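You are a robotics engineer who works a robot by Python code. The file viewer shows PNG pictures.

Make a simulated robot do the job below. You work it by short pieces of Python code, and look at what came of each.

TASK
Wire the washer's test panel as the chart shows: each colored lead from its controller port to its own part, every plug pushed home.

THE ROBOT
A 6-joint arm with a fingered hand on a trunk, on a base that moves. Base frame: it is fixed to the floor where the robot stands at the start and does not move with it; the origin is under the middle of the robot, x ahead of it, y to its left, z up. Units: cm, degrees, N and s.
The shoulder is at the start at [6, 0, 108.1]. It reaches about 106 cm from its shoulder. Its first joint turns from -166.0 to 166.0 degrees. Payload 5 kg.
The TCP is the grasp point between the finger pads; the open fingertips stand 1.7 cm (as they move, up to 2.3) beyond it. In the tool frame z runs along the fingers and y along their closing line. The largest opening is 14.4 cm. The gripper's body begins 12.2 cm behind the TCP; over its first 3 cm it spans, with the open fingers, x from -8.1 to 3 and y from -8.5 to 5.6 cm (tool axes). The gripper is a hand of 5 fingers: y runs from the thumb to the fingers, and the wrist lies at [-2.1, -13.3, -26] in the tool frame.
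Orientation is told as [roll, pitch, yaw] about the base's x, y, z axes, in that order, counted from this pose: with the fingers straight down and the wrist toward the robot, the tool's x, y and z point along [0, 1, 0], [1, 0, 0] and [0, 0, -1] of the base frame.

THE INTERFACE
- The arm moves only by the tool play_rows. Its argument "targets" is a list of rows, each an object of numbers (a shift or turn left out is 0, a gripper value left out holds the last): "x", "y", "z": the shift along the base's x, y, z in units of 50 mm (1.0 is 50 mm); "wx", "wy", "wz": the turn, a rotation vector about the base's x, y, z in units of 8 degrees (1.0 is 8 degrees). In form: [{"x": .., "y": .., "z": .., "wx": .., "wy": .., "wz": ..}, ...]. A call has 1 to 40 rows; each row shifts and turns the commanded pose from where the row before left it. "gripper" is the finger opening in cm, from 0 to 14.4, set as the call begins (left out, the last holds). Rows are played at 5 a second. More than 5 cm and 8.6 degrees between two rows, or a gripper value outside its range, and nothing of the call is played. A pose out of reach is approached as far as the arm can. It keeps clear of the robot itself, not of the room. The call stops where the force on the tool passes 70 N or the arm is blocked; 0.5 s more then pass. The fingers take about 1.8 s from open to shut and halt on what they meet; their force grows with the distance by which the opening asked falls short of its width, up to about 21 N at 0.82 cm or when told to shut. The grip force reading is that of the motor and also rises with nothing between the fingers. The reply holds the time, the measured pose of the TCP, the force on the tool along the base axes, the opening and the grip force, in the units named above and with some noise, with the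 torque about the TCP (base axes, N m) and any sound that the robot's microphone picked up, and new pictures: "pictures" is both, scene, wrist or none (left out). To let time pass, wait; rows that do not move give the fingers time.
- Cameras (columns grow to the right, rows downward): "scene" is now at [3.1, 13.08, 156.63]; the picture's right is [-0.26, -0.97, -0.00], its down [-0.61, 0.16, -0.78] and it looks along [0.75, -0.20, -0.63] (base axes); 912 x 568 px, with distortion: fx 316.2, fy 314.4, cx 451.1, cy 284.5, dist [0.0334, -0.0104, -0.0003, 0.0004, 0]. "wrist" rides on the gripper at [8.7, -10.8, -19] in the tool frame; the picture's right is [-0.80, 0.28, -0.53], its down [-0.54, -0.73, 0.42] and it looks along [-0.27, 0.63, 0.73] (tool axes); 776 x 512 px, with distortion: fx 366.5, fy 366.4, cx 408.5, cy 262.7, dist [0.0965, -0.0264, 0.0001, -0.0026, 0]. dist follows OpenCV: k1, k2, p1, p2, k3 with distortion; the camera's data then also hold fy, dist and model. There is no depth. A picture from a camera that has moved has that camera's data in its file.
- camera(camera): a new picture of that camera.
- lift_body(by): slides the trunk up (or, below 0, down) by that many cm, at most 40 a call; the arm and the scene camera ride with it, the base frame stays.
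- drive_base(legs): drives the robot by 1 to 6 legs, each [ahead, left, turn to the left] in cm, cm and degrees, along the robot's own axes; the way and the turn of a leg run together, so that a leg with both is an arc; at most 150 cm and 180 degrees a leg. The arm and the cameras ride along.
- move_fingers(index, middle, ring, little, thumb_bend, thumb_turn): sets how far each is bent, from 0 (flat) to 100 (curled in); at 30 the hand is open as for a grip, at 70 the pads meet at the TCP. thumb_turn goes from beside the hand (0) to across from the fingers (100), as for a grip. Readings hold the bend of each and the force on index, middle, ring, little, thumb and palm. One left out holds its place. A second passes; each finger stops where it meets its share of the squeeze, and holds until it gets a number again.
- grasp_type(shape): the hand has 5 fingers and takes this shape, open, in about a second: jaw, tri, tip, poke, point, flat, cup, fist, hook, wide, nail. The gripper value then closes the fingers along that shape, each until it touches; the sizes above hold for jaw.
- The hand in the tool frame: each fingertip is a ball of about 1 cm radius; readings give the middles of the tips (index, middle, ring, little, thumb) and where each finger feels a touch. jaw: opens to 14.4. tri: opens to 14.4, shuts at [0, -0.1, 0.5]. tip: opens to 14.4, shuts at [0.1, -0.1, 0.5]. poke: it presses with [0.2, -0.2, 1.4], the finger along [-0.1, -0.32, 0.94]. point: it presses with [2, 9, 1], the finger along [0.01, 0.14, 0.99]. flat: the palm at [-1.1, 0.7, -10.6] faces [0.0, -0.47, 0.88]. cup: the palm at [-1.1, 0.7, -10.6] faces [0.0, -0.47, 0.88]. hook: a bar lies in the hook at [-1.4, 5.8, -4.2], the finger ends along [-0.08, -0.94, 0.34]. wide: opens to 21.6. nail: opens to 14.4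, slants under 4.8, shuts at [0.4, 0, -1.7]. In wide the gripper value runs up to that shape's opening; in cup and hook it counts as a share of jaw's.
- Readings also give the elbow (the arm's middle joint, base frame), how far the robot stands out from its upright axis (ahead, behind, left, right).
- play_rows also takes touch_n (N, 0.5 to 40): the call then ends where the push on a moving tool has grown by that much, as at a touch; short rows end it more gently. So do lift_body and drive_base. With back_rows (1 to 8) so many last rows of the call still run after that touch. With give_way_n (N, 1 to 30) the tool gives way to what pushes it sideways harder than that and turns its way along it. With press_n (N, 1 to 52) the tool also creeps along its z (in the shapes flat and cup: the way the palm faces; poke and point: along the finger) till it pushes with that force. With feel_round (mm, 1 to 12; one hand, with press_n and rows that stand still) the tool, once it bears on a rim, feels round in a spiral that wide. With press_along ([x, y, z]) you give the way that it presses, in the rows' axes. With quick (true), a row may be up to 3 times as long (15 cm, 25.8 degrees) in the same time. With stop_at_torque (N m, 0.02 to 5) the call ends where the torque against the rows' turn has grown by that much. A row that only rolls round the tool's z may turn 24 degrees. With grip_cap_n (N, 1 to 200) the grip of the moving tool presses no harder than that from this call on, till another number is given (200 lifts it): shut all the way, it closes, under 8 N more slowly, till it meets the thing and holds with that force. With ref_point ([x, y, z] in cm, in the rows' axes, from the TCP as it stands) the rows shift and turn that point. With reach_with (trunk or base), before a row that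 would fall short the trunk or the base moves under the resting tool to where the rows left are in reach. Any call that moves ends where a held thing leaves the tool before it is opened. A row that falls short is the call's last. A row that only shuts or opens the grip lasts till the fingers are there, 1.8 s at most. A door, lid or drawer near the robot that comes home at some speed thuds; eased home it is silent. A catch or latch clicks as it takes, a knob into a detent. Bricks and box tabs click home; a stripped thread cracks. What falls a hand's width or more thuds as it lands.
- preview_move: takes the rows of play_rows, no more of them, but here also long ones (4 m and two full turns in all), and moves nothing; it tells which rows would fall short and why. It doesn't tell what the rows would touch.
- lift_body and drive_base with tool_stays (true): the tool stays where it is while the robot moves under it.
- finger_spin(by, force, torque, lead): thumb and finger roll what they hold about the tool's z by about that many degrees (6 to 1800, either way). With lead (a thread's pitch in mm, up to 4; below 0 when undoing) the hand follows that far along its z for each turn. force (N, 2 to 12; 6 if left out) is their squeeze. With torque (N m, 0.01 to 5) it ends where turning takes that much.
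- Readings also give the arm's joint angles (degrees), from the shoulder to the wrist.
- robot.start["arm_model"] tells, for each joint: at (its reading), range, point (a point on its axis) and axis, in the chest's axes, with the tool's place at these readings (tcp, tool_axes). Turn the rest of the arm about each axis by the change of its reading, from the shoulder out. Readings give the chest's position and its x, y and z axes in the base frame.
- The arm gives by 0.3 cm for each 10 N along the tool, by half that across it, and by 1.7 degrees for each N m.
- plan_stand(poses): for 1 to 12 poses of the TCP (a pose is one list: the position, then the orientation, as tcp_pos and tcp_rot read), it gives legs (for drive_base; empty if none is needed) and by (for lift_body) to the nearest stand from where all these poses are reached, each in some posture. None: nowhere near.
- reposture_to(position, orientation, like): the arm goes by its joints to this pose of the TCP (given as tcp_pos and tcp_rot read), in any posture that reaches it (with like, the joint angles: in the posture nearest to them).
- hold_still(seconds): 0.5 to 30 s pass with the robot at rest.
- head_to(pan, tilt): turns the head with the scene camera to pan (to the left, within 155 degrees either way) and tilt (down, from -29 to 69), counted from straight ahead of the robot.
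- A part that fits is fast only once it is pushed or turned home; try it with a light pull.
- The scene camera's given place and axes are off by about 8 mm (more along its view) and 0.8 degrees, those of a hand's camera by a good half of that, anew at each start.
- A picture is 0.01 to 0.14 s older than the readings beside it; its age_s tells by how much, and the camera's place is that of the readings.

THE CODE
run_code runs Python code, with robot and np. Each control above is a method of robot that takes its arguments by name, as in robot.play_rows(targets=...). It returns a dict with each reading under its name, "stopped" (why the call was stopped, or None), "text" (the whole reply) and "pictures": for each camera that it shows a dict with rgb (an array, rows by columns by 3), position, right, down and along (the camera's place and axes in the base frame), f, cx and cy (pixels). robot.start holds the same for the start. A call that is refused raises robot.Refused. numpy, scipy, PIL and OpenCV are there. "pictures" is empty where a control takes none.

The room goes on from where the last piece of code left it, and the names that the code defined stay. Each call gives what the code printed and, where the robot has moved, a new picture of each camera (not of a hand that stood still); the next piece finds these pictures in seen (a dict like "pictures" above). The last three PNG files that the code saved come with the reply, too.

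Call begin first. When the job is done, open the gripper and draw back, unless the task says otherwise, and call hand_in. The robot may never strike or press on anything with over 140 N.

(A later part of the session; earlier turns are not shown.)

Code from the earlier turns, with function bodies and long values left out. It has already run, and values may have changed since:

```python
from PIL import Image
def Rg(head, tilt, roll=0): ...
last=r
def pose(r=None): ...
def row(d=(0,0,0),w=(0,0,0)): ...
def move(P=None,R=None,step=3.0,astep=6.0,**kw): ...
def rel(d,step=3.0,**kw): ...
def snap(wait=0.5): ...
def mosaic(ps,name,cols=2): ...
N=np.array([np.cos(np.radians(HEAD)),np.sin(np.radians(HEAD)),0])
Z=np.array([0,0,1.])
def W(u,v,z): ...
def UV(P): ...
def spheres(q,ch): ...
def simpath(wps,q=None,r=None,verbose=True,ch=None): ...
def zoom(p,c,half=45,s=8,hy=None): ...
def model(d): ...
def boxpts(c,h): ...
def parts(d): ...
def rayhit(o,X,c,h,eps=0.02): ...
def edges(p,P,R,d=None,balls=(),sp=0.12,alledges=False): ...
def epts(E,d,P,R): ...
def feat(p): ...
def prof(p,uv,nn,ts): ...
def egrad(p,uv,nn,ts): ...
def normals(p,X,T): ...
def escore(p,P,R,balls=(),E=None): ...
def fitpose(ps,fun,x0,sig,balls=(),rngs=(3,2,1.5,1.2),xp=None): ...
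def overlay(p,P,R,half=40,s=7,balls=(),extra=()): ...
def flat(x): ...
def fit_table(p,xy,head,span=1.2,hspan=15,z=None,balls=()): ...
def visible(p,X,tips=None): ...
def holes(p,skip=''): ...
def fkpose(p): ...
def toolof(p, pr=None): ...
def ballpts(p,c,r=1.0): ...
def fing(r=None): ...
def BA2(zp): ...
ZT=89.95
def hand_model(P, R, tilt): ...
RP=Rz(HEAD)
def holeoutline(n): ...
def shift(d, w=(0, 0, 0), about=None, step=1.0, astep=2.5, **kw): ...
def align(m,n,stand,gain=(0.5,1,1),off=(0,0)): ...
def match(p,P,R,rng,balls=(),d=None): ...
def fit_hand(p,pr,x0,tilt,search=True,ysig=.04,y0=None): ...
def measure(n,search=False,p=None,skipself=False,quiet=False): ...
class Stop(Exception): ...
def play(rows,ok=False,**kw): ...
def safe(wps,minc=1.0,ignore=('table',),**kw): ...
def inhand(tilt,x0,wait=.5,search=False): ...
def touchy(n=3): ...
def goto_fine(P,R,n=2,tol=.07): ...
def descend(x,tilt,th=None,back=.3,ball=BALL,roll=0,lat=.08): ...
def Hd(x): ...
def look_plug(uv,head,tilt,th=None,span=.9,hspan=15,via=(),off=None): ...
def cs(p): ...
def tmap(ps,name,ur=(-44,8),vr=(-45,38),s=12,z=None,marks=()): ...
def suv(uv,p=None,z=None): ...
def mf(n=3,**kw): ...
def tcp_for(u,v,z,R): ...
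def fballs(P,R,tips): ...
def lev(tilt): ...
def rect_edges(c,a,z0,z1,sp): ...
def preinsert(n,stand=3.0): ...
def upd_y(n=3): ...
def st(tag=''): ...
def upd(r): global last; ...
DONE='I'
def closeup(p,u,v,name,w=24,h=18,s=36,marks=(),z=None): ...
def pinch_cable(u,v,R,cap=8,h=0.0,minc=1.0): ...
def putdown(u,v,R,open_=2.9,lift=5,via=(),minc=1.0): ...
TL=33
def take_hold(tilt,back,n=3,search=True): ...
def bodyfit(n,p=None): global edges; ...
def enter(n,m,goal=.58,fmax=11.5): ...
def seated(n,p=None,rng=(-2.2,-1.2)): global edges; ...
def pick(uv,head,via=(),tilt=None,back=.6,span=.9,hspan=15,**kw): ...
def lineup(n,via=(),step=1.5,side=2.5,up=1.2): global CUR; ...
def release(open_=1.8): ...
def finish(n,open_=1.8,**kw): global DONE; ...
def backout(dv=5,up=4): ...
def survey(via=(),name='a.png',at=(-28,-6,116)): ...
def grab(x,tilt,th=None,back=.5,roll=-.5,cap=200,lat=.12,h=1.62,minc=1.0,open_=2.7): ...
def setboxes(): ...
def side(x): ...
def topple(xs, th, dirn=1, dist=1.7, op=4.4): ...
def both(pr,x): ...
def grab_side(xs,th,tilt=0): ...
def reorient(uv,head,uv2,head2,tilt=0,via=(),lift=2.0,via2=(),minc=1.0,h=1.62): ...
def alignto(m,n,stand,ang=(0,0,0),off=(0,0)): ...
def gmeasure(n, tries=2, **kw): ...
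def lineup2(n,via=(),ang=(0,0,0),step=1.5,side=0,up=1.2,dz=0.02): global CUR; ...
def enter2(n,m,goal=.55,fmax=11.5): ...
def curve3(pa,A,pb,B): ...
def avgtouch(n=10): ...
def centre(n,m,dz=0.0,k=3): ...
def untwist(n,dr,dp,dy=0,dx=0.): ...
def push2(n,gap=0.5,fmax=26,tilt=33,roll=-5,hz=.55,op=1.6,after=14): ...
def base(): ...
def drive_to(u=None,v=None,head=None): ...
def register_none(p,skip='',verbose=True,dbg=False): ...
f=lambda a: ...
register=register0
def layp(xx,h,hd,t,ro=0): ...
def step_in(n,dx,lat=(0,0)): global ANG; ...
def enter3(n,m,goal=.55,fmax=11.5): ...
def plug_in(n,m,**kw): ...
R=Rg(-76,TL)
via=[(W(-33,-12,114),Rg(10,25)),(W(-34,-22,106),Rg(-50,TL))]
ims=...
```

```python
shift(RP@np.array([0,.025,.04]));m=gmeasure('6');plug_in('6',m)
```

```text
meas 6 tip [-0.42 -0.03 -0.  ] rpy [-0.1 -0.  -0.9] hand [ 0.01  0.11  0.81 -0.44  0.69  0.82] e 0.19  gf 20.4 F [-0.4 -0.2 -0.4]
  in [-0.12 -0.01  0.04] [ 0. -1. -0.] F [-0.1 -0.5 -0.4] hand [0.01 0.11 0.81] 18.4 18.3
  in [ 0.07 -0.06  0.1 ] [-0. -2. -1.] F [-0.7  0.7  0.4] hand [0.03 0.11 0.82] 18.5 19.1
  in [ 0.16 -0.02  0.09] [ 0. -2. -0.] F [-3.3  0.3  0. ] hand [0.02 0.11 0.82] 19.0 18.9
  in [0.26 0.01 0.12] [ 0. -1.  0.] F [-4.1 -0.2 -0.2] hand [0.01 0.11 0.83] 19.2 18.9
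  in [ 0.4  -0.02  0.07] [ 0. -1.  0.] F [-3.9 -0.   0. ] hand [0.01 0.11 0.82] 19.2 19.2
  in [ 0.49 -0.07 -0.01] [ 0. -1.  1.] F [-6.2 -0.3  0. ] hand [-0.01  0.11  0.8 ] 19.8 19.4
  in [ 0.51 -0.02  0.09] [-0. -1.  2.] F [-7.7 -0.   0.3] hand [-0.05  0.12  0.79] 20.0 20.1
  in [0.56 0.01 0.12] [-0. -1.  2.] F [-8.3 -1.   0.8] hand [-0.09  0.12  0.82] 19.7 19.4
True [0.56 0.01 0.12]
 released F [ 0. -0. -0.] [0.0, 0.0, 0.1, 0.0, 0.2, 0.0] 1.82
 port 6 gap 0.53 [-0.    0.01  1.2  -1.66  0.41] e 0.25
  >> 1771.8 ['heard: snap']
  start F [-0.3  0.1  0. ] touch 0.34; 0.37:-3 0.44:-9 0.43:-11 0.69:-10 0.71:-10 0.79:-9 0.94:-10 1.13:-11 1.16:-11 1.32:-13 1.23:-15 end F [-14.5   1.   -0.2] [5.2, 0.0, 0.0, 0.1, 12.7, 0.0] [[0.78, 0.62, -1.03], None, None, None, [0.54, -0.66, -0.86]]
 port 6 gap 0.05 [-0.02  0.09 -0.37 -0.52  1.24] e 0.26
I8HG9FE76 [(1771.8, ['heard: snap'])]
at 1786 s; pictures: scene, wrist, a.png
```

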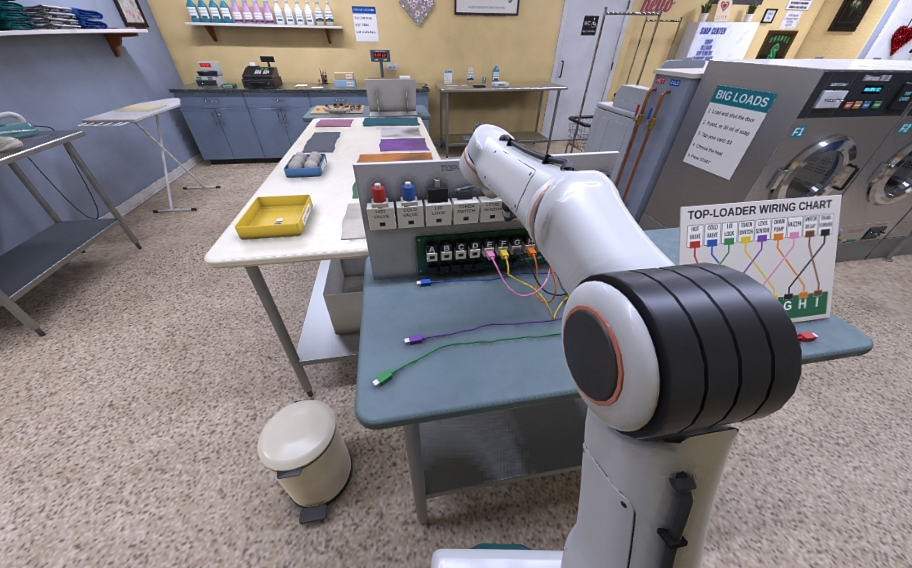

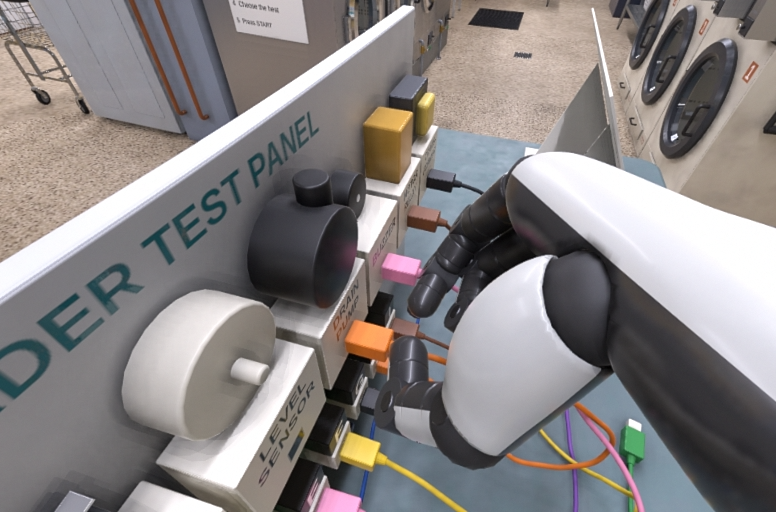

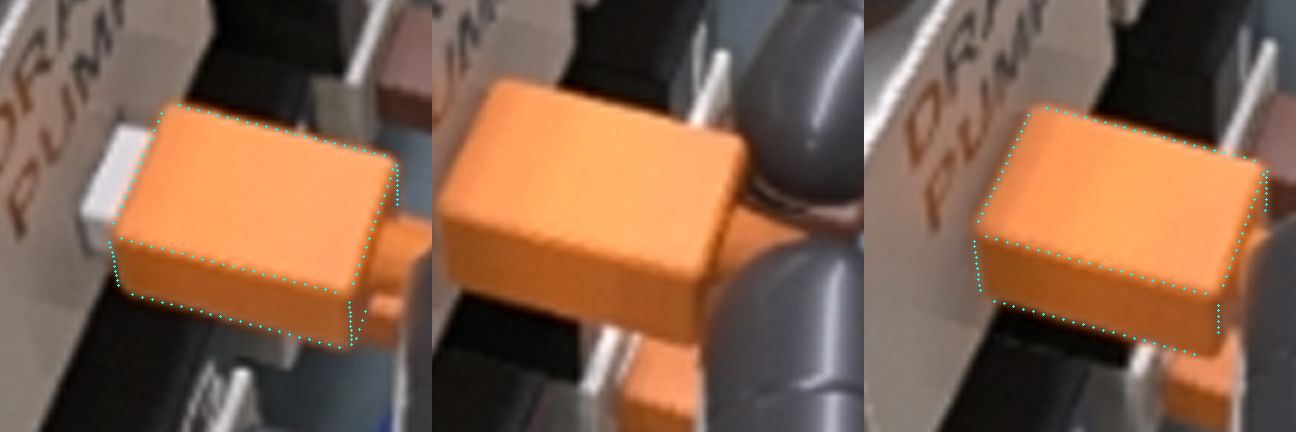

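```python
backout(dv=5,up=5);p,s=survey()
```

```text
at 1794 s; pictures: scene, wrist, a.png
```

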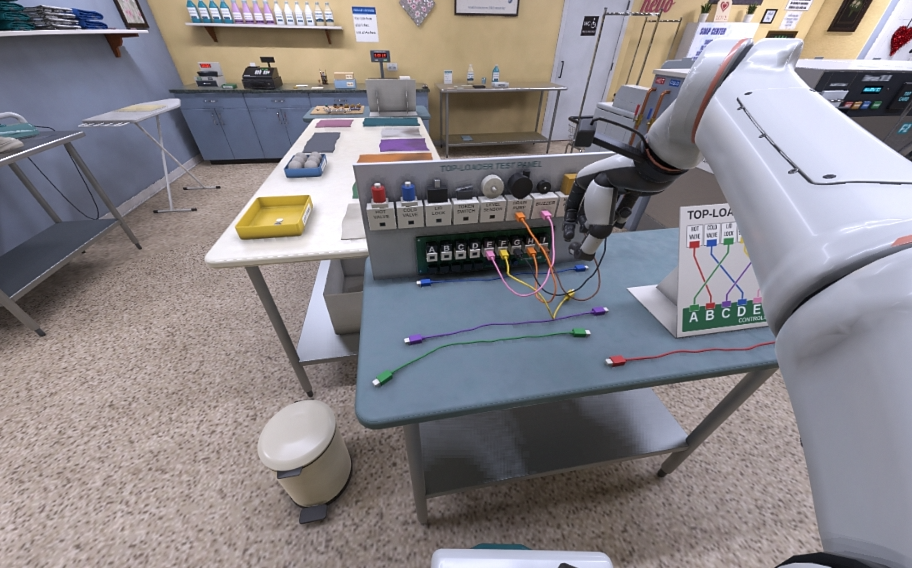

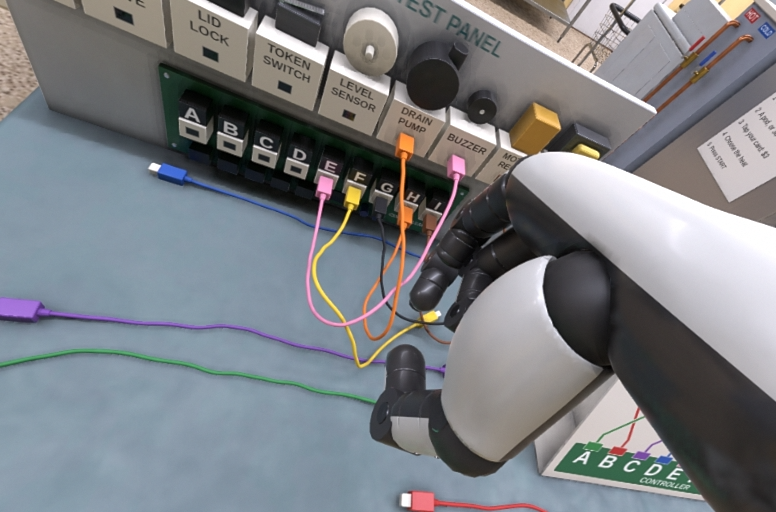

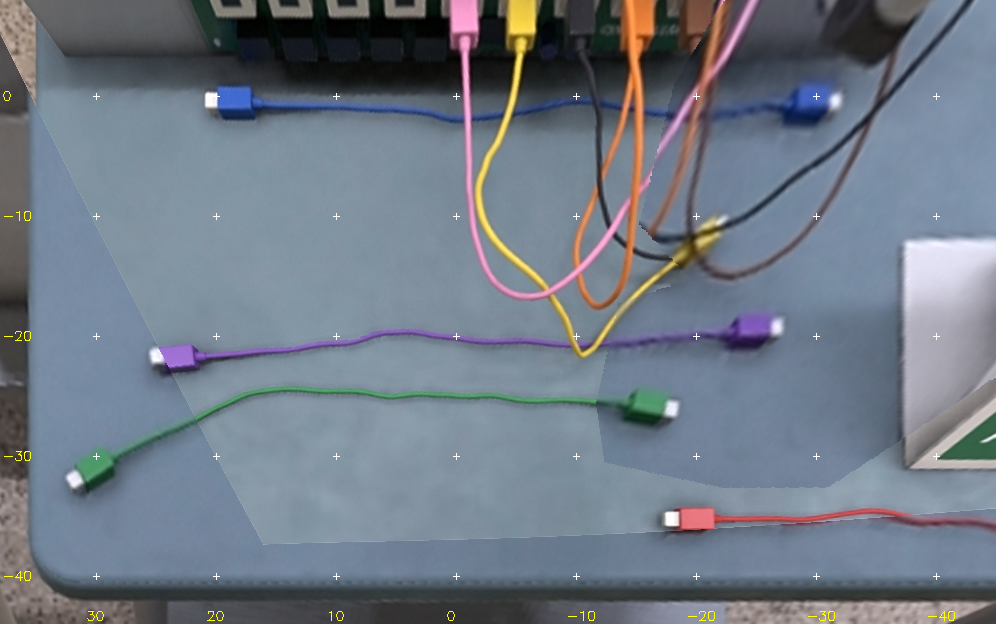

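```python
R=Rg(10,40,0)
safe([(W(-18,16,108),Rg(20,35)),(tcp_for(-5,19,ZT+6,R),R)],step=2.5,gripper=.4);p=snap();pr,_=register(p,skip=DONE,verbose=False)
x,e=fit_table(pr,W(-.4,18.5,0),100);print(UV(flat(x)[0]),x[2],e);mosaic([overlay(pr,*flat(x),half=50,s=6)],'a.png',1)
a=UV(flat(x)[0]);simpath([(tcp_for(a[0]+.3,a[1],ZT+3.5,R),R),(tcp_for(a[0]+.3,a[1],ZT+2.2,R),R)]);
```

```text
[-0.89 18.21 90.65] 100.10070303907818 0.1949471871091993
  sim [ 0.26 18.21 91.88] [-34.  30.  87. -79.  72. 137.] err 0.00 jump 7 {'low': (1.3, 'h6'), 'table': (2.1, 'h9'), 'board': (2.6, 'h5'), 'plate': (2.6, 'h2'), 'parts': (2.9, 'h16')}
  sim [ 0.26 18.21 90.58] [-34.  30.  87. -80.  71. 139.] err 0.00 jump 7 {'table': (0.8, 'h9'), 'low': (1.9, 'h6'), 'board': (2.6, 'h5'), 'plate': (2.6, 'h2'), 'parts': (2.9, 'h16')}
at 1800 s; pictures: scene, wrist, a.png
```

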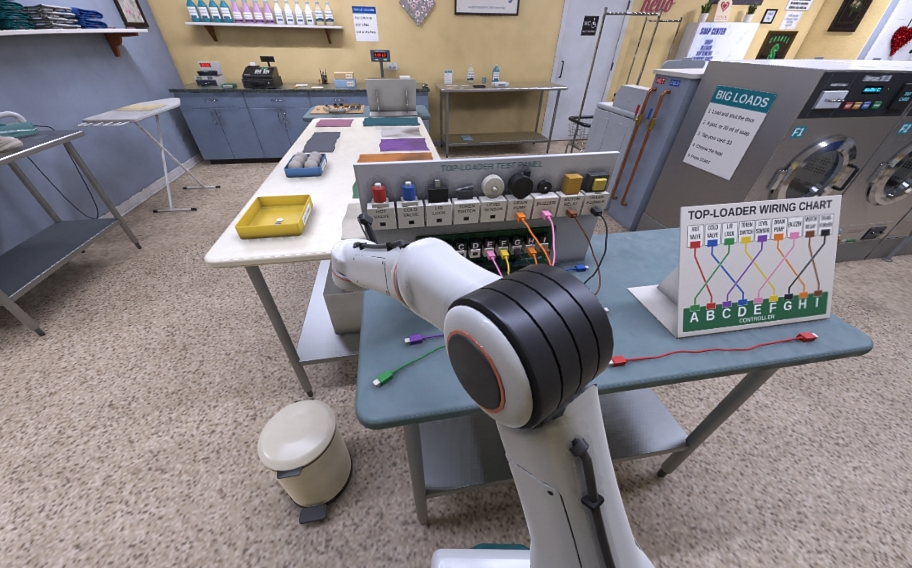

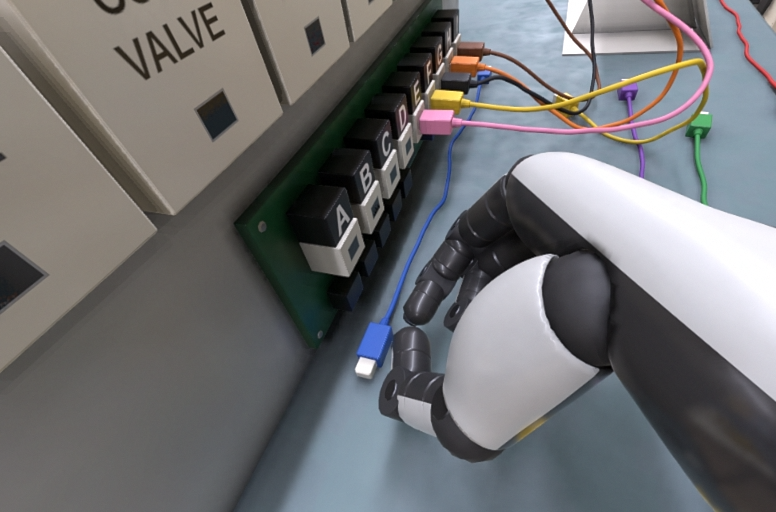

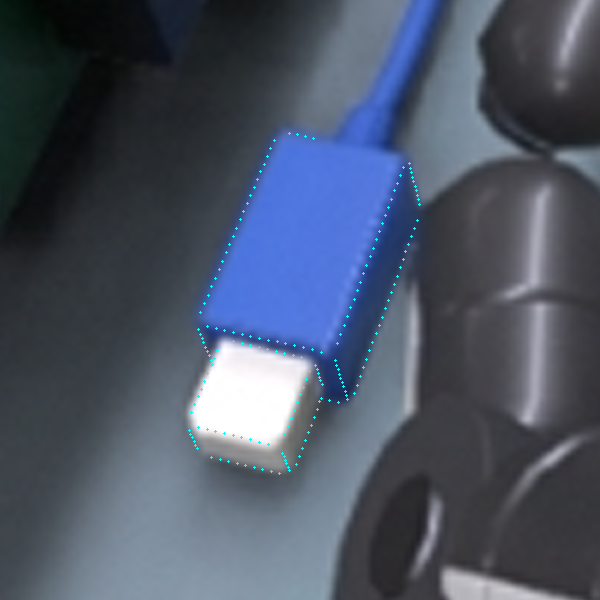

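```python
t1=tcp_for(0.2,18.2,ZT+2.9,R)
safe([(tcp_for(-4,18.2,ZT+3.0,R),R),(t1,R)],step=.8,minc=.8,touch_n=3);goto_fine(t1,R,1);z0=pose()[0][2]
for k in range(3):
    left=1.15-(z0-pose()[0][2])
    if left<.05: break
    rel([0,0,-left],step=.1,touch_n=1.8);F=mf()
    if F[2]>.7: break
print(F,pose()[0][2]-z0,last.get('touch'));pa=snap()
rel(-3*N,step=.3);print(mf(),last.get('touch'));pb=snap();mosaic([zoom(pa,(400,330),60,4),zoom(pb,(400,330),60,4)],'a.png')
```

```text
[-5.57 -1.61  0.19] -0.060000000000002274 [[1.19, 1.3, -0.86], None, None, None, None]
[-0.17  0.   -0.17] None
at 1814 s; pictures: scene, wrist, a.png
```

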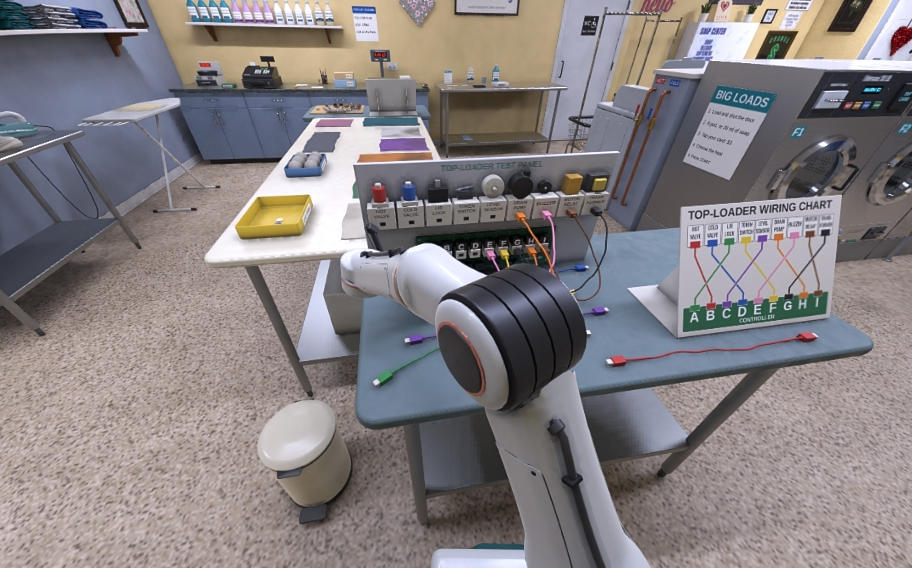

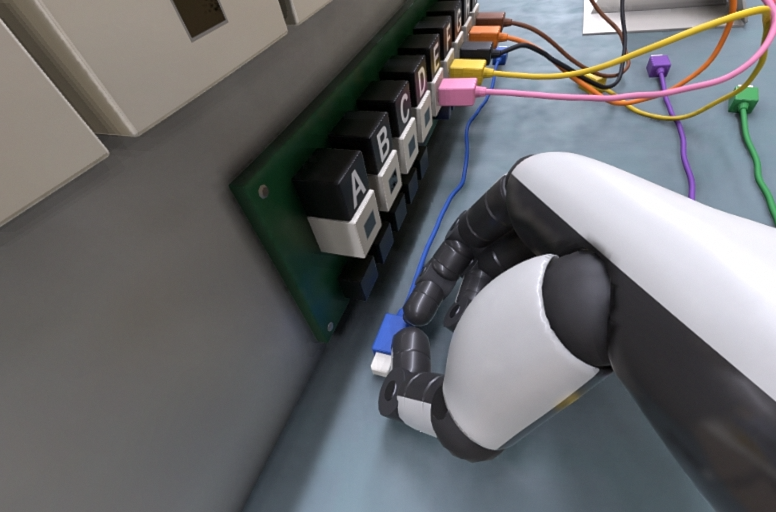

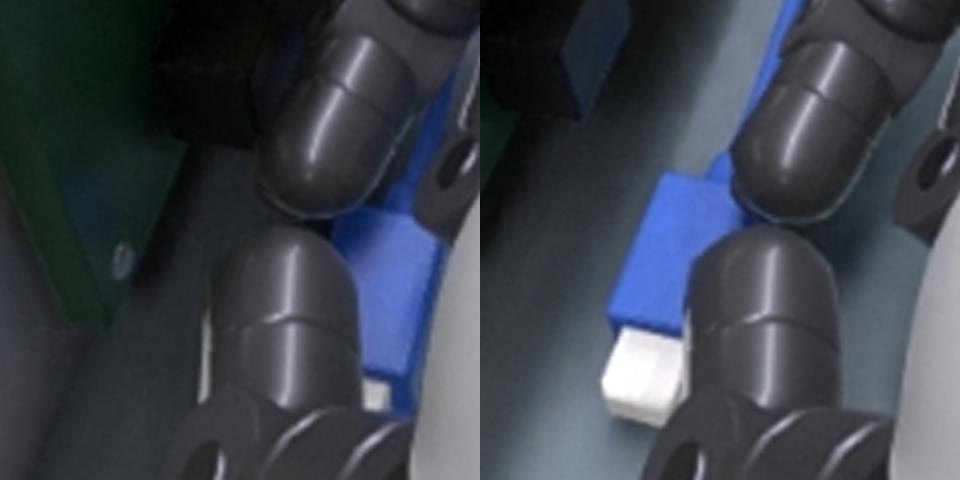

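```python
t1=tcp_for(-.45,18.3,ZT+2.8,R);goto_fine(t1,R,2);z0=pose()[0][2];print(mf())
for k in range(3):
    left=1.0-(z0-pose()[0][2])
    if left<.05: break
    rel([0,0,-left],step=.08,touch_n=1.8);F=mf()
    if F[2]>.7: break
print(F,pose()[0][2]-z0,last.get('touch'));pa=snap()
rel(-3*N,step=.3);print(mf(),last.get('touch'));pb=snap();mosaic([zoom(pa,(400,330),60,4),zoom(pb,(400,330),60,4)],'a.png')
```

```text
[-0.36  0.08 -0.08]
[0.52 0.28 2.39] -0.04000000000000625 [None, None, None, None, [-0.25, -1.18, -0.74]]
[ 0.04 -0.19 -0.22] None
at 1824 s; pictures: scene, wrist, a.png
```

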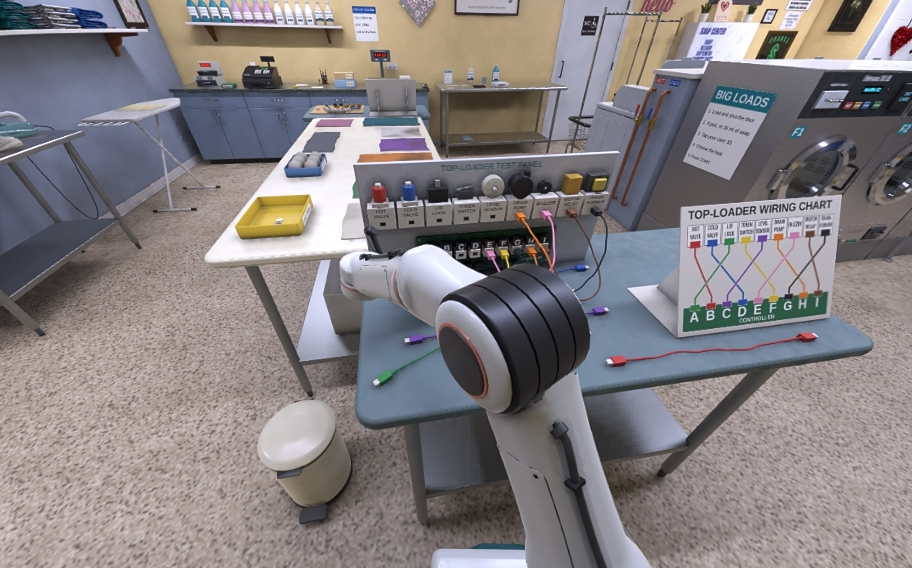

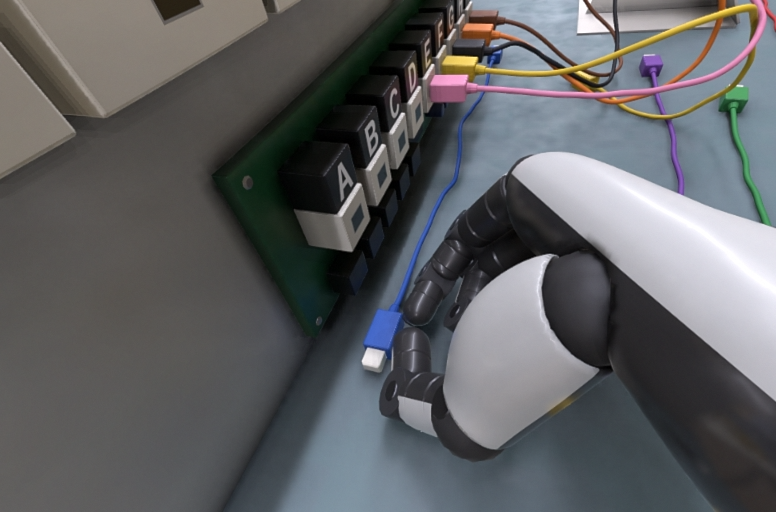

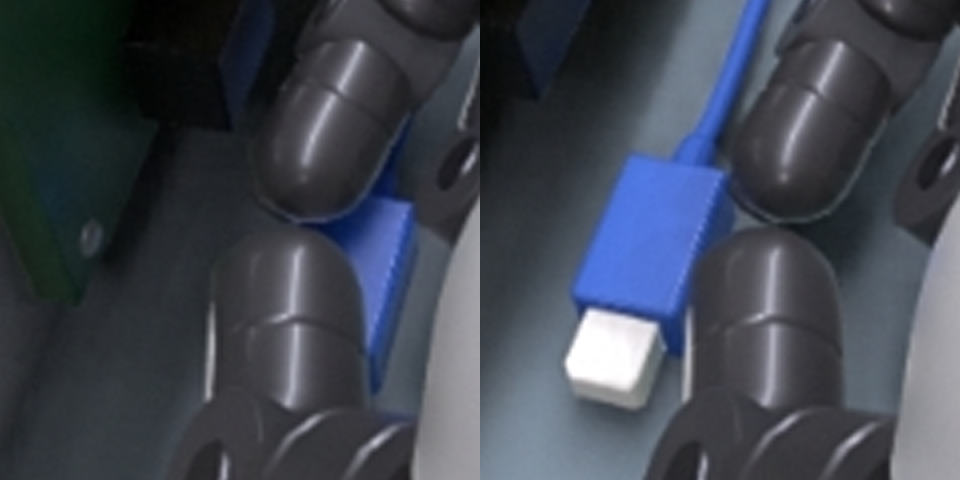

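```python
rel([0,0,.6],step=.3);t1=tcp_for(-.45,17.9,ZT+3.2,R);move(t1,R,step=.6);goto_fine(t1,R,1);z0=pose()[0][2]
for k in range(3):
    left=1.3-(z0-pose()[0][2])
    if left<.05: break
    rel([0,0,-left],step=.08,touch_n=1.8);F=mf()
    if F[2]>.7: break
print(F,pose()[0][2]-z0,last.get('touch'));pa=snap()
r=play([row()]*3+[row(-.15*N)]*10,press_n=3,press_along=[0,0,-1]);print(r['text'][:400],pose()[0][2]-z0,last.get('touch'));pb=snap();mosaic([zoom(pa,(400,330),60,4),zoom(pb,(400,330),60,4)],'a.png')
```

```text
[0.17 0.45 1.13] -0.4100000000000108 [None, None, None, None, [-0.39, -1.66, -0.66]]
time_s: 1834.0
tcp_pos: [86.98, 26.34, 91.15]
tcp_rot: [40.1, 0.3, -80.3]
contact_force: [0.7, 0.0, 4.0]
moment: [0.01, 0.05, 0.01]
width: 0.38
grasp_force: 0.0
shape: nail
bend: [74.0, 93.0, 95.0, 96.0, 55.0, 100.0]
finger forces: [0.0, 0.1, 0.1, 0.1, 3.4, 0.0]
fingertips: [[0.47, 1.26, -1.51], [-1.29, -0.59, -6.74], [-3.49, -0.97, -7.88], [-5.24, -1.22, -8.84], [0.36, -1.31, -1.82]]
touch: [-, - -0.39000000000000057 [None, None, None, None, [-0.36, -1.17, -0.67]]
at 1835 s; pictures: scene, wrist, a.png
```

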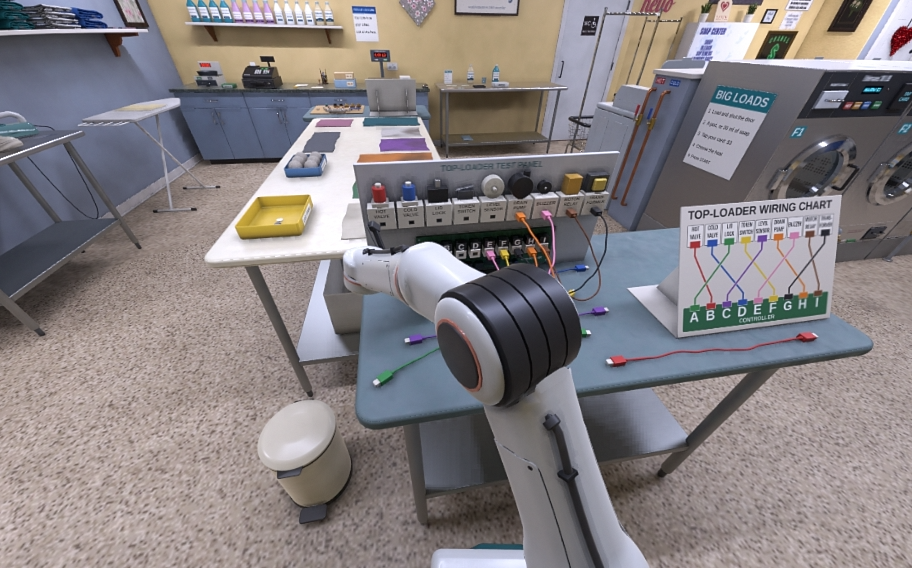

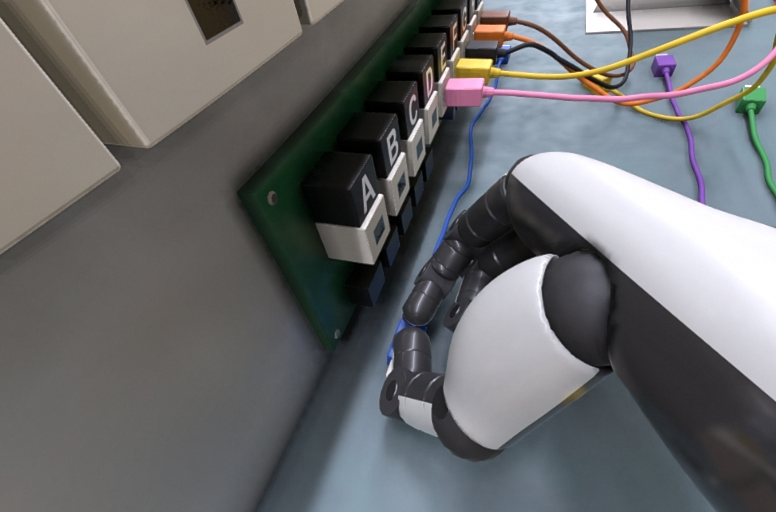

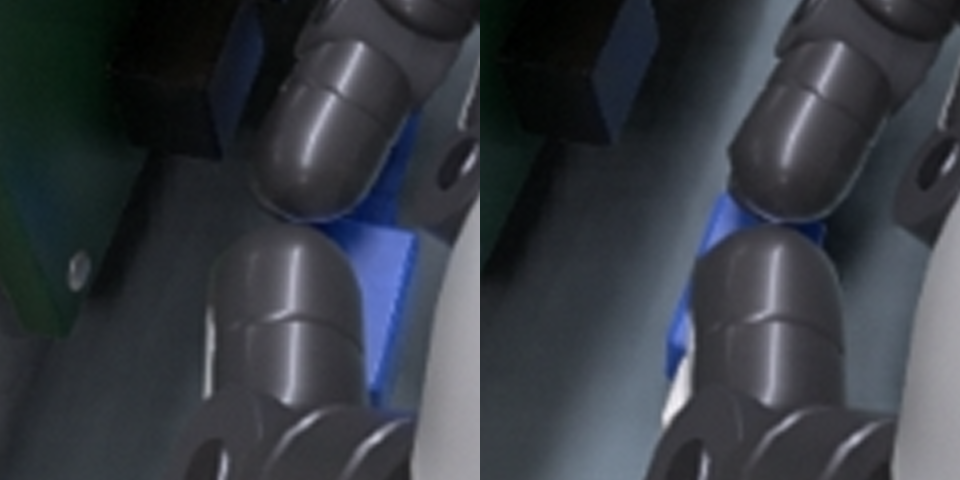

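```python
rel([0,0,1.0],step=.3);move(tcp_for(-5.5,19,ZT+5,R),R,step=1);p=snap();pr,_=register(p,skip=DONE,verbose=False)
x,e=fit_table(pr,W(-1.6,18.2,0),100);print(UV(flat(x)[0]),x[2],e);mosaic([overlay(pr,*flat(x),half=50,s=6)],'a.png',1)
```

```text
[-1.15 18.25 90.65] 100.40438176533888 0.21153742113408913
at 1837 s; pictures: scene, wrist, a.png
```

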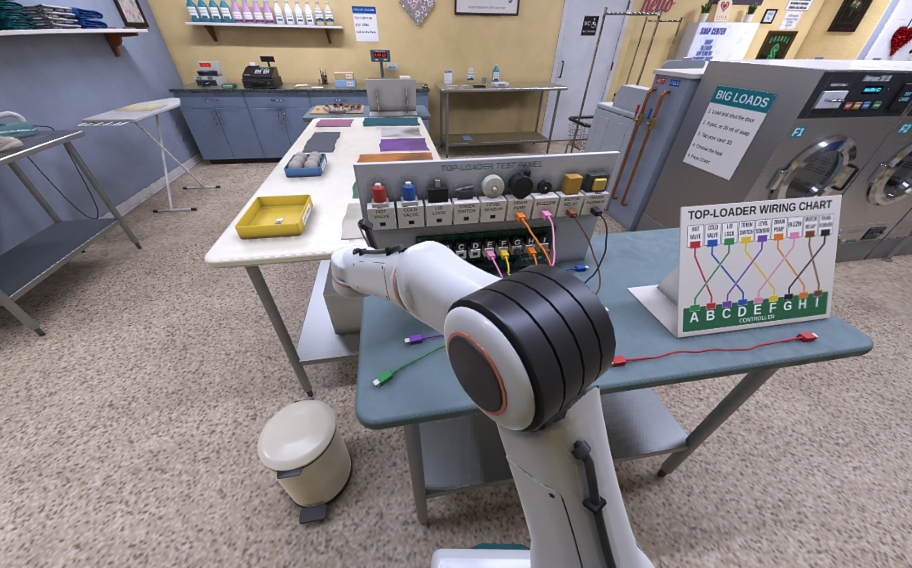

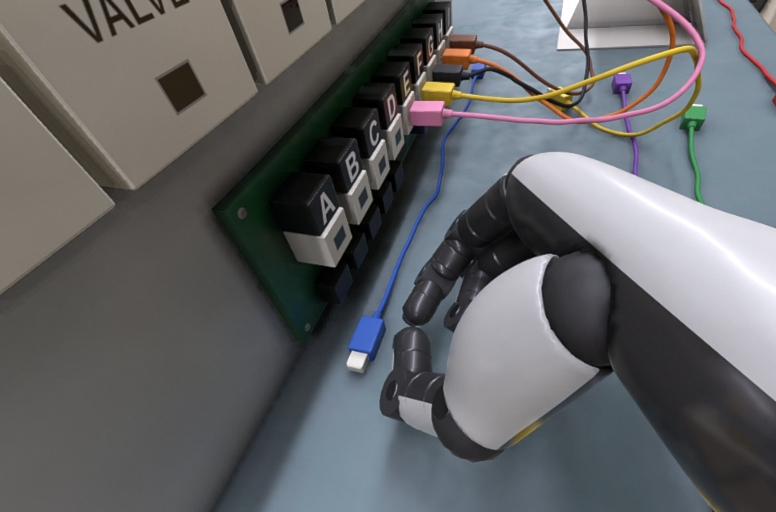

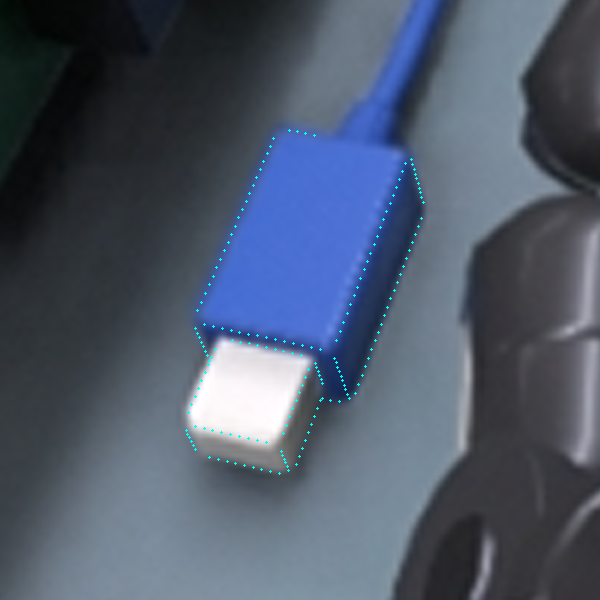

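```python
R=Rg(2,40,0);t1=tcp_for(-.02,17.1,ZT+3.1,R)
safe([(tcp_for(-4,17.1,ZT+3.2,R),R),(tcp_for(-.6,17.1,ZT+3.1,R),R)],step=.8,minc=.7);goto_fine(tcp_for(-.6,17.1,ZT+3.1,R),R,2);r=rel(.58*N,step=.1,touch_n=1.8);print(r['stopped'],mf(),last.get('touch'));z0=pose()[0][2]
for k in range(3):
    left=1.2-(z0-pose()[0][2])
    if left<.05: break
    rel([0,0,-left],step=.08,touch_n=2.5);F=mf()
    if np.linalg.norm(F)>1.5: break
print(F,pose()[0][2]-z0,last.get('touch'));pa=snap()
r=rel(-2*N,step=.2);print(mf(),last.get('touch'));pb=snap();mosaic([zoom(pa,(400,330),60,4),zoom(pb,(400,330),60,4)],'a.png')
```

```text
stopped in row 6: the force on the tool changed by as much as was asked; the commanded pose now lies on the row's line, as far along as the tool got [-0.16  0.35 -0.02] None
[ 0.08 -0.51  1.79] -0.7800000000000011 [None, None, None, None, [-0.65, -1.2, -1.17]]
[ 1.28 -0.08  2.89] [None, None, None, None, [-0.76, -1.27, -1.28]]
at 1852 s; pictures: scene, wrist, a.png
```

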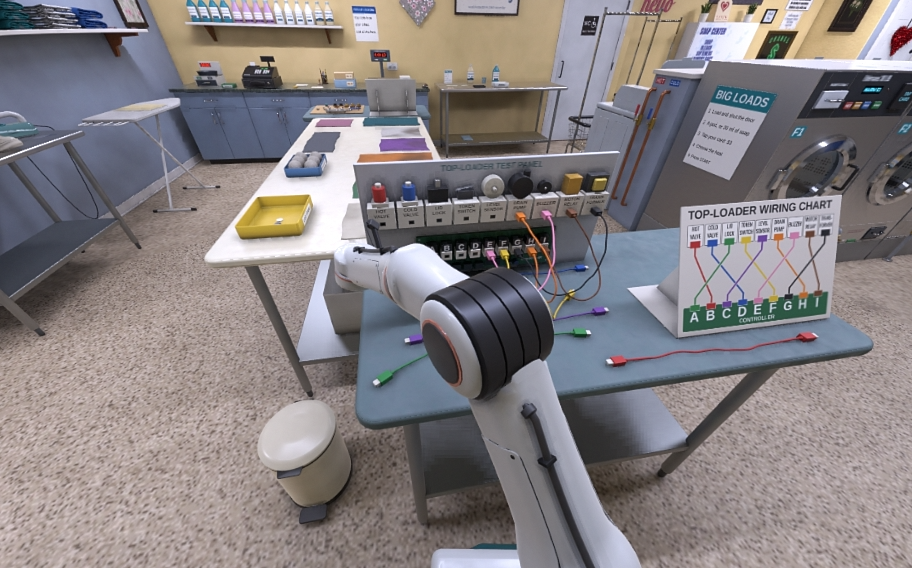

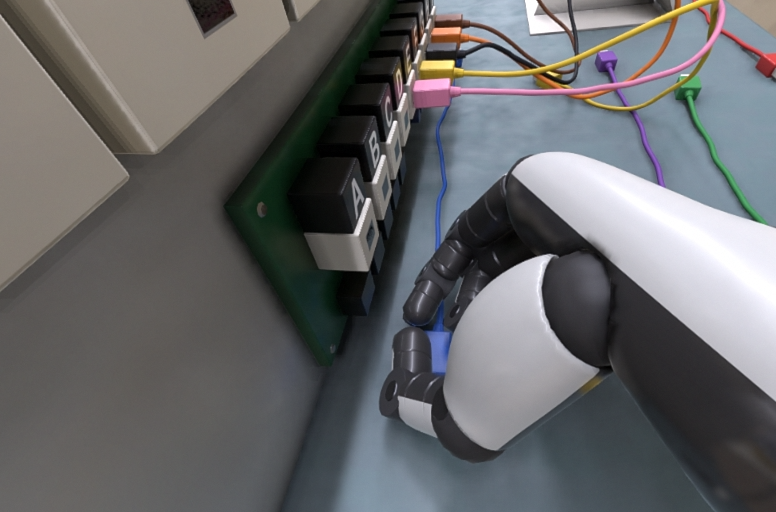

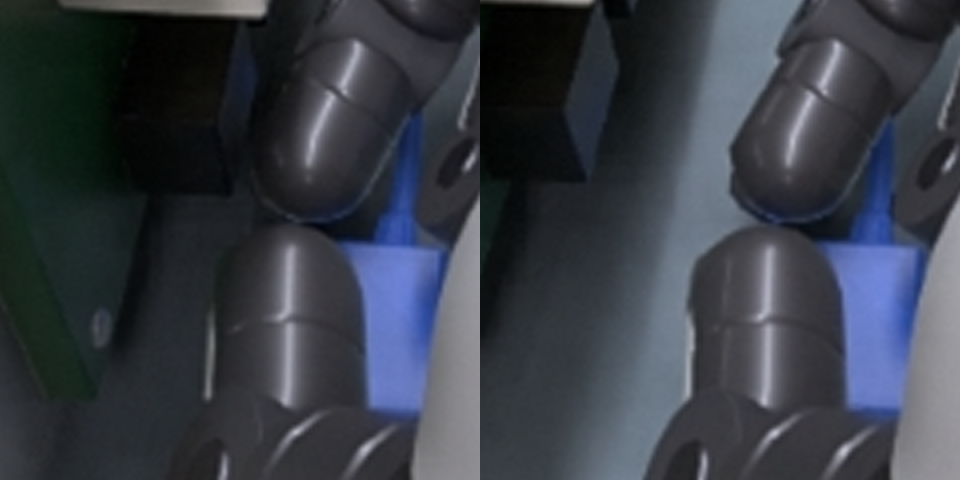

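```python
rel([0,0,.06],step=.06)
for i in range(4):
    rel(-2.1*N,step=.3);print(mf(2).round(1),last.get('touch'))
rel(.3*N+.5*Z,step=.2);rel([0,0,3],step=.6);move(tcp_for(-15,19,ZT+8,Rg(30,33)),Rg(30,33),step=1.5);p=snap();closeup(p,-11,17,'b.png',w=20,h=14,s=30)
```

```text
[ 0.4 -0.5  0.8] [None, None, None, None, [-0.62, -1.19, -1.19]]
[0.4 0.3 0.2] None
[ 0.3 -0.1  1.7] [[-0.21, 0.52, -0.77], None, None, None, [-0.42, -1.34, -1.04]]
[1.  0.3 3.6] [[-0.21, 0.58, -0.65], None, None, None, [-0.42, -1.3, -0.94]]
at 1867 s; pictures: scene, wrist, b.png
```

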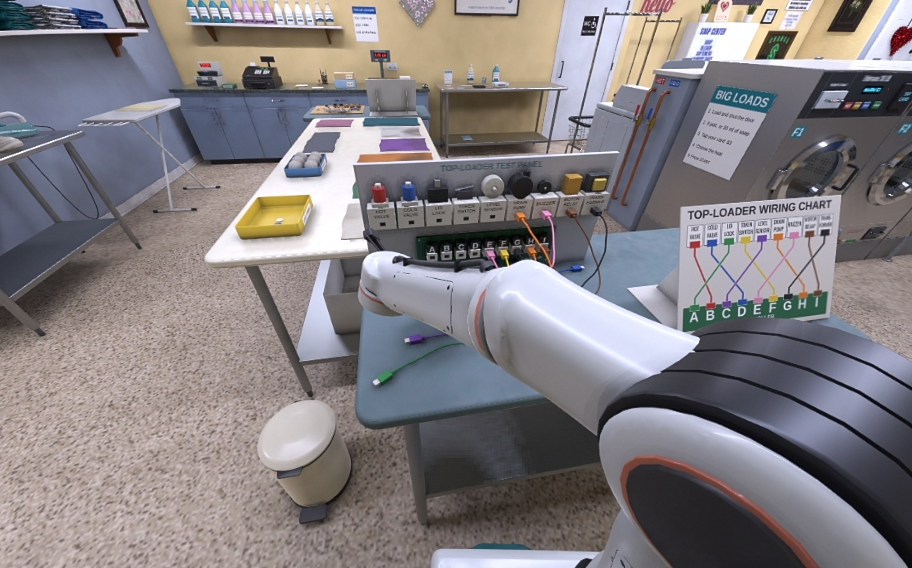

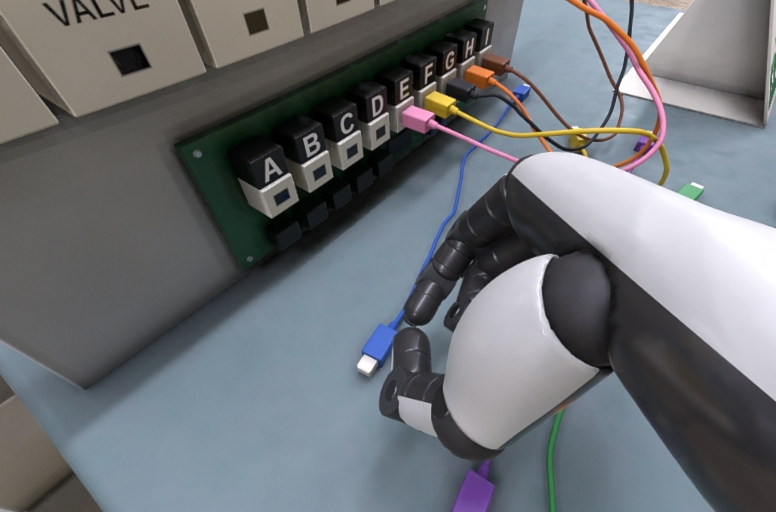

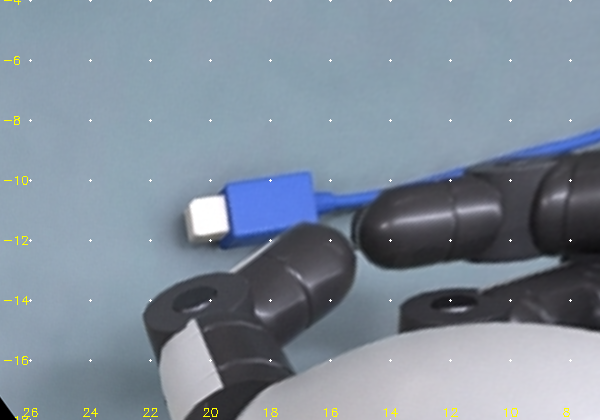

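```python
play([row()]*4,gripper=2.7)
x=pick((-11.2,18.1),107,via=[(W(-17,20,102),Rg(75,TL))],back=.7,h=1.66)
```

```text
plug [-11.26  18.33  90.65] head 108.4 e 0.17
 down err [-0.04  0.09  0.03] F [-0.   0.2 -0. ] None
 grip 20.9 1.33 [[0.38, 0.82, -1.65], [0.23, -0.89, -1.78]] F [-0.47, -0.12, 0.19]
 hold: contact [-0.58  0.04  1.57] plug [ 0.08  0.04  0.8  -2.01  0.64  4.85] e 0.21 gf 21.4
at 1887 s; pictures: scene, wrist, a.png
```

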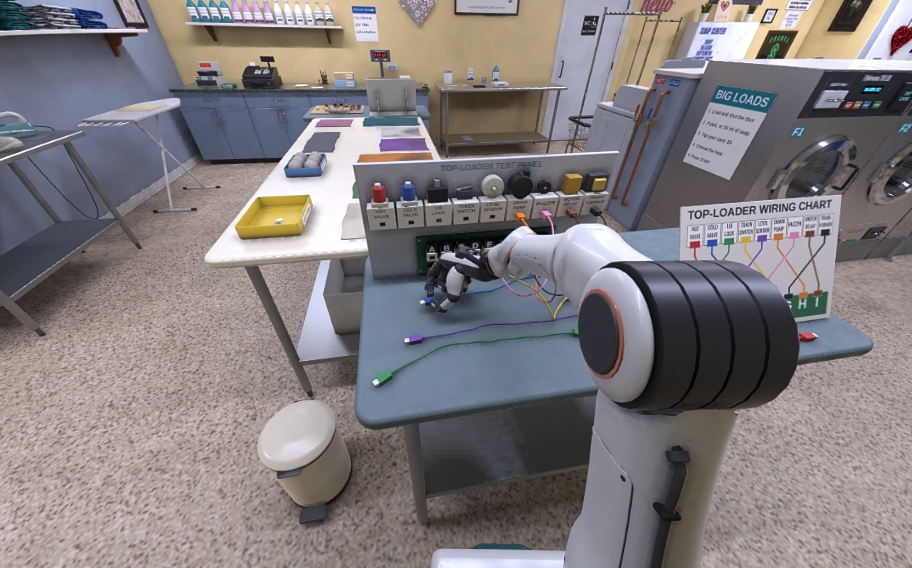

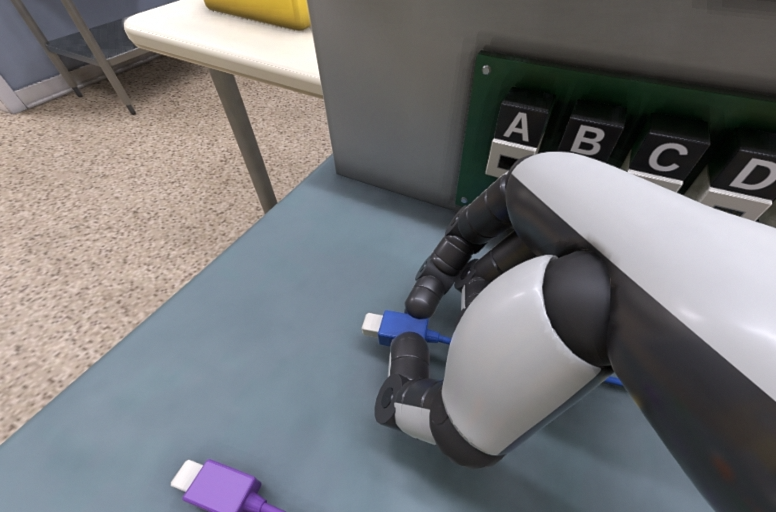

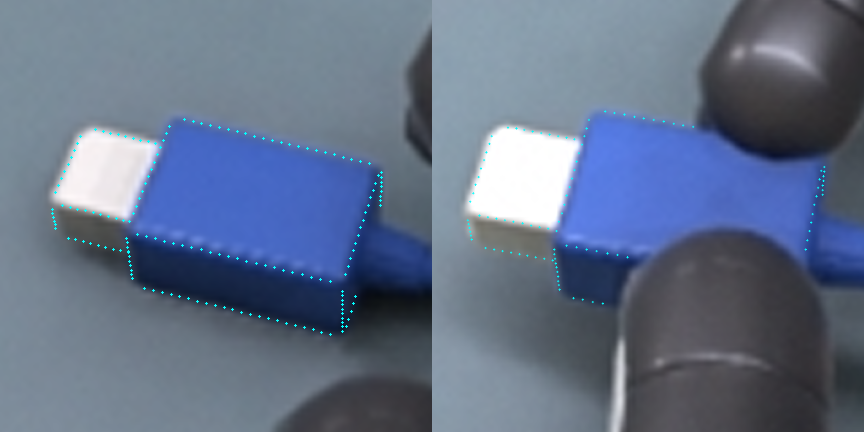

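```python
T,Ff,tp=avgtouch(6);print(T,Ff,tp,lev(33)@T.mean(0),sep='\n');p=snap();Image.fromarray(zoom(p,(405,325),40,9)).save('a.png')
```

```text
[[ 0.37  0.92 -1.63]
 [ 0.29 -0.88 -1.63]]
[16.57 16.12]
[[ 0.51  1.42 -1.68]
 [ 0.42 -1.71 -1.97]]
[-0.61 -0.02  1.55]
at 1889 s; pictures: scene, wrist, a.png
```

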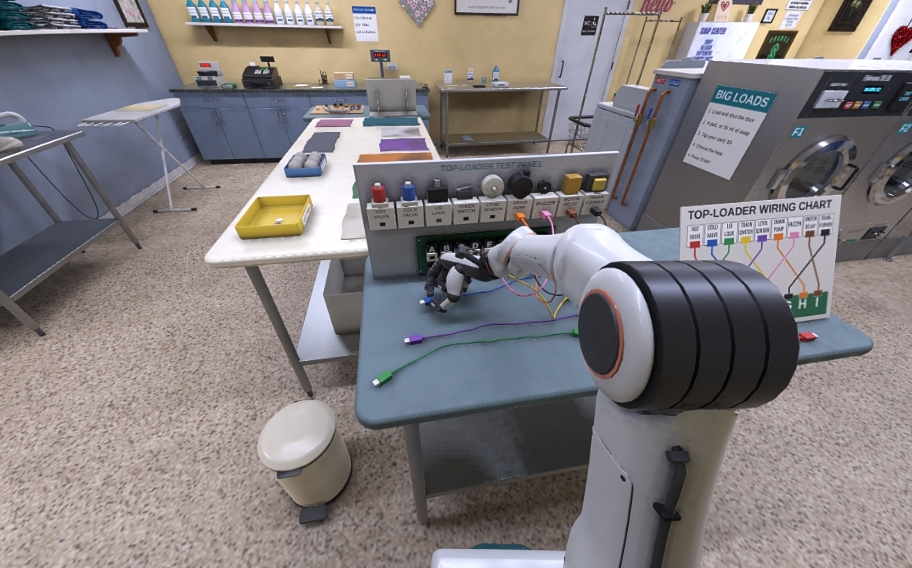

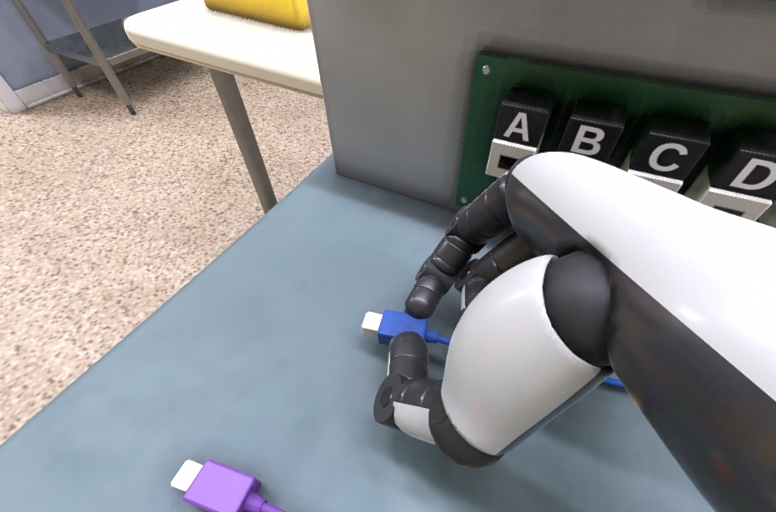

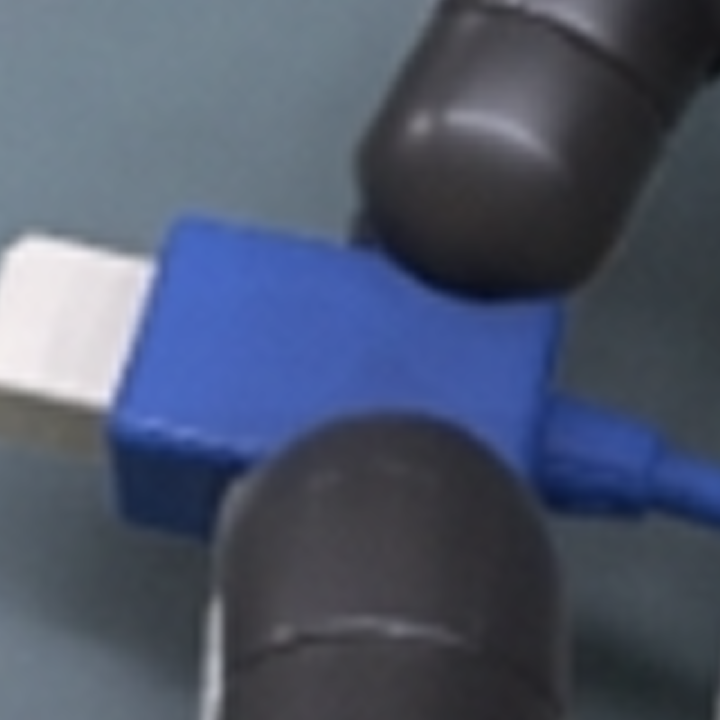

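```python
rel([0,0,-2.0],step=.2,touch_n=2);play([row()]*4,gripper=2.7);rel([0,0,3],step=.6)
x=pick((-11.26,18.33),110,back=.65,h=1.6)
T,Ff,tp=avgtouch(4);print(T,Ff,tp,lev(33)@T.mean(0),sep='\n')
```

```text
plug [-11.34  18.37  90.65] head 111.6 e 0.18
 down err [-0.01 -0.04 -0.09] F [-0.1 -0.   0.1] None
 grip 21.5 1.31 [[0.23, 0.75, -1.35], [0.16, -0.93, -1.52]] F [0.19, -0.04, 0.53]
 hold: contact [-0.55  0.08  0.87] plug [ 0.08  0.08  0.66 -0.61 -2.57  1.12] e 0.18 gf 20.8
[[ 0.1   0.81 -0.99]
 [-0.04 -0.99 -1.  ]]
[16.42 16.18]
[[ 0.5   1.59 -1.59]
 [ 0.38 -1.87 -1.84]]
[-0.52  0.09  0.86]
at 1911 s; pictures: scene, wrist, a.png
```

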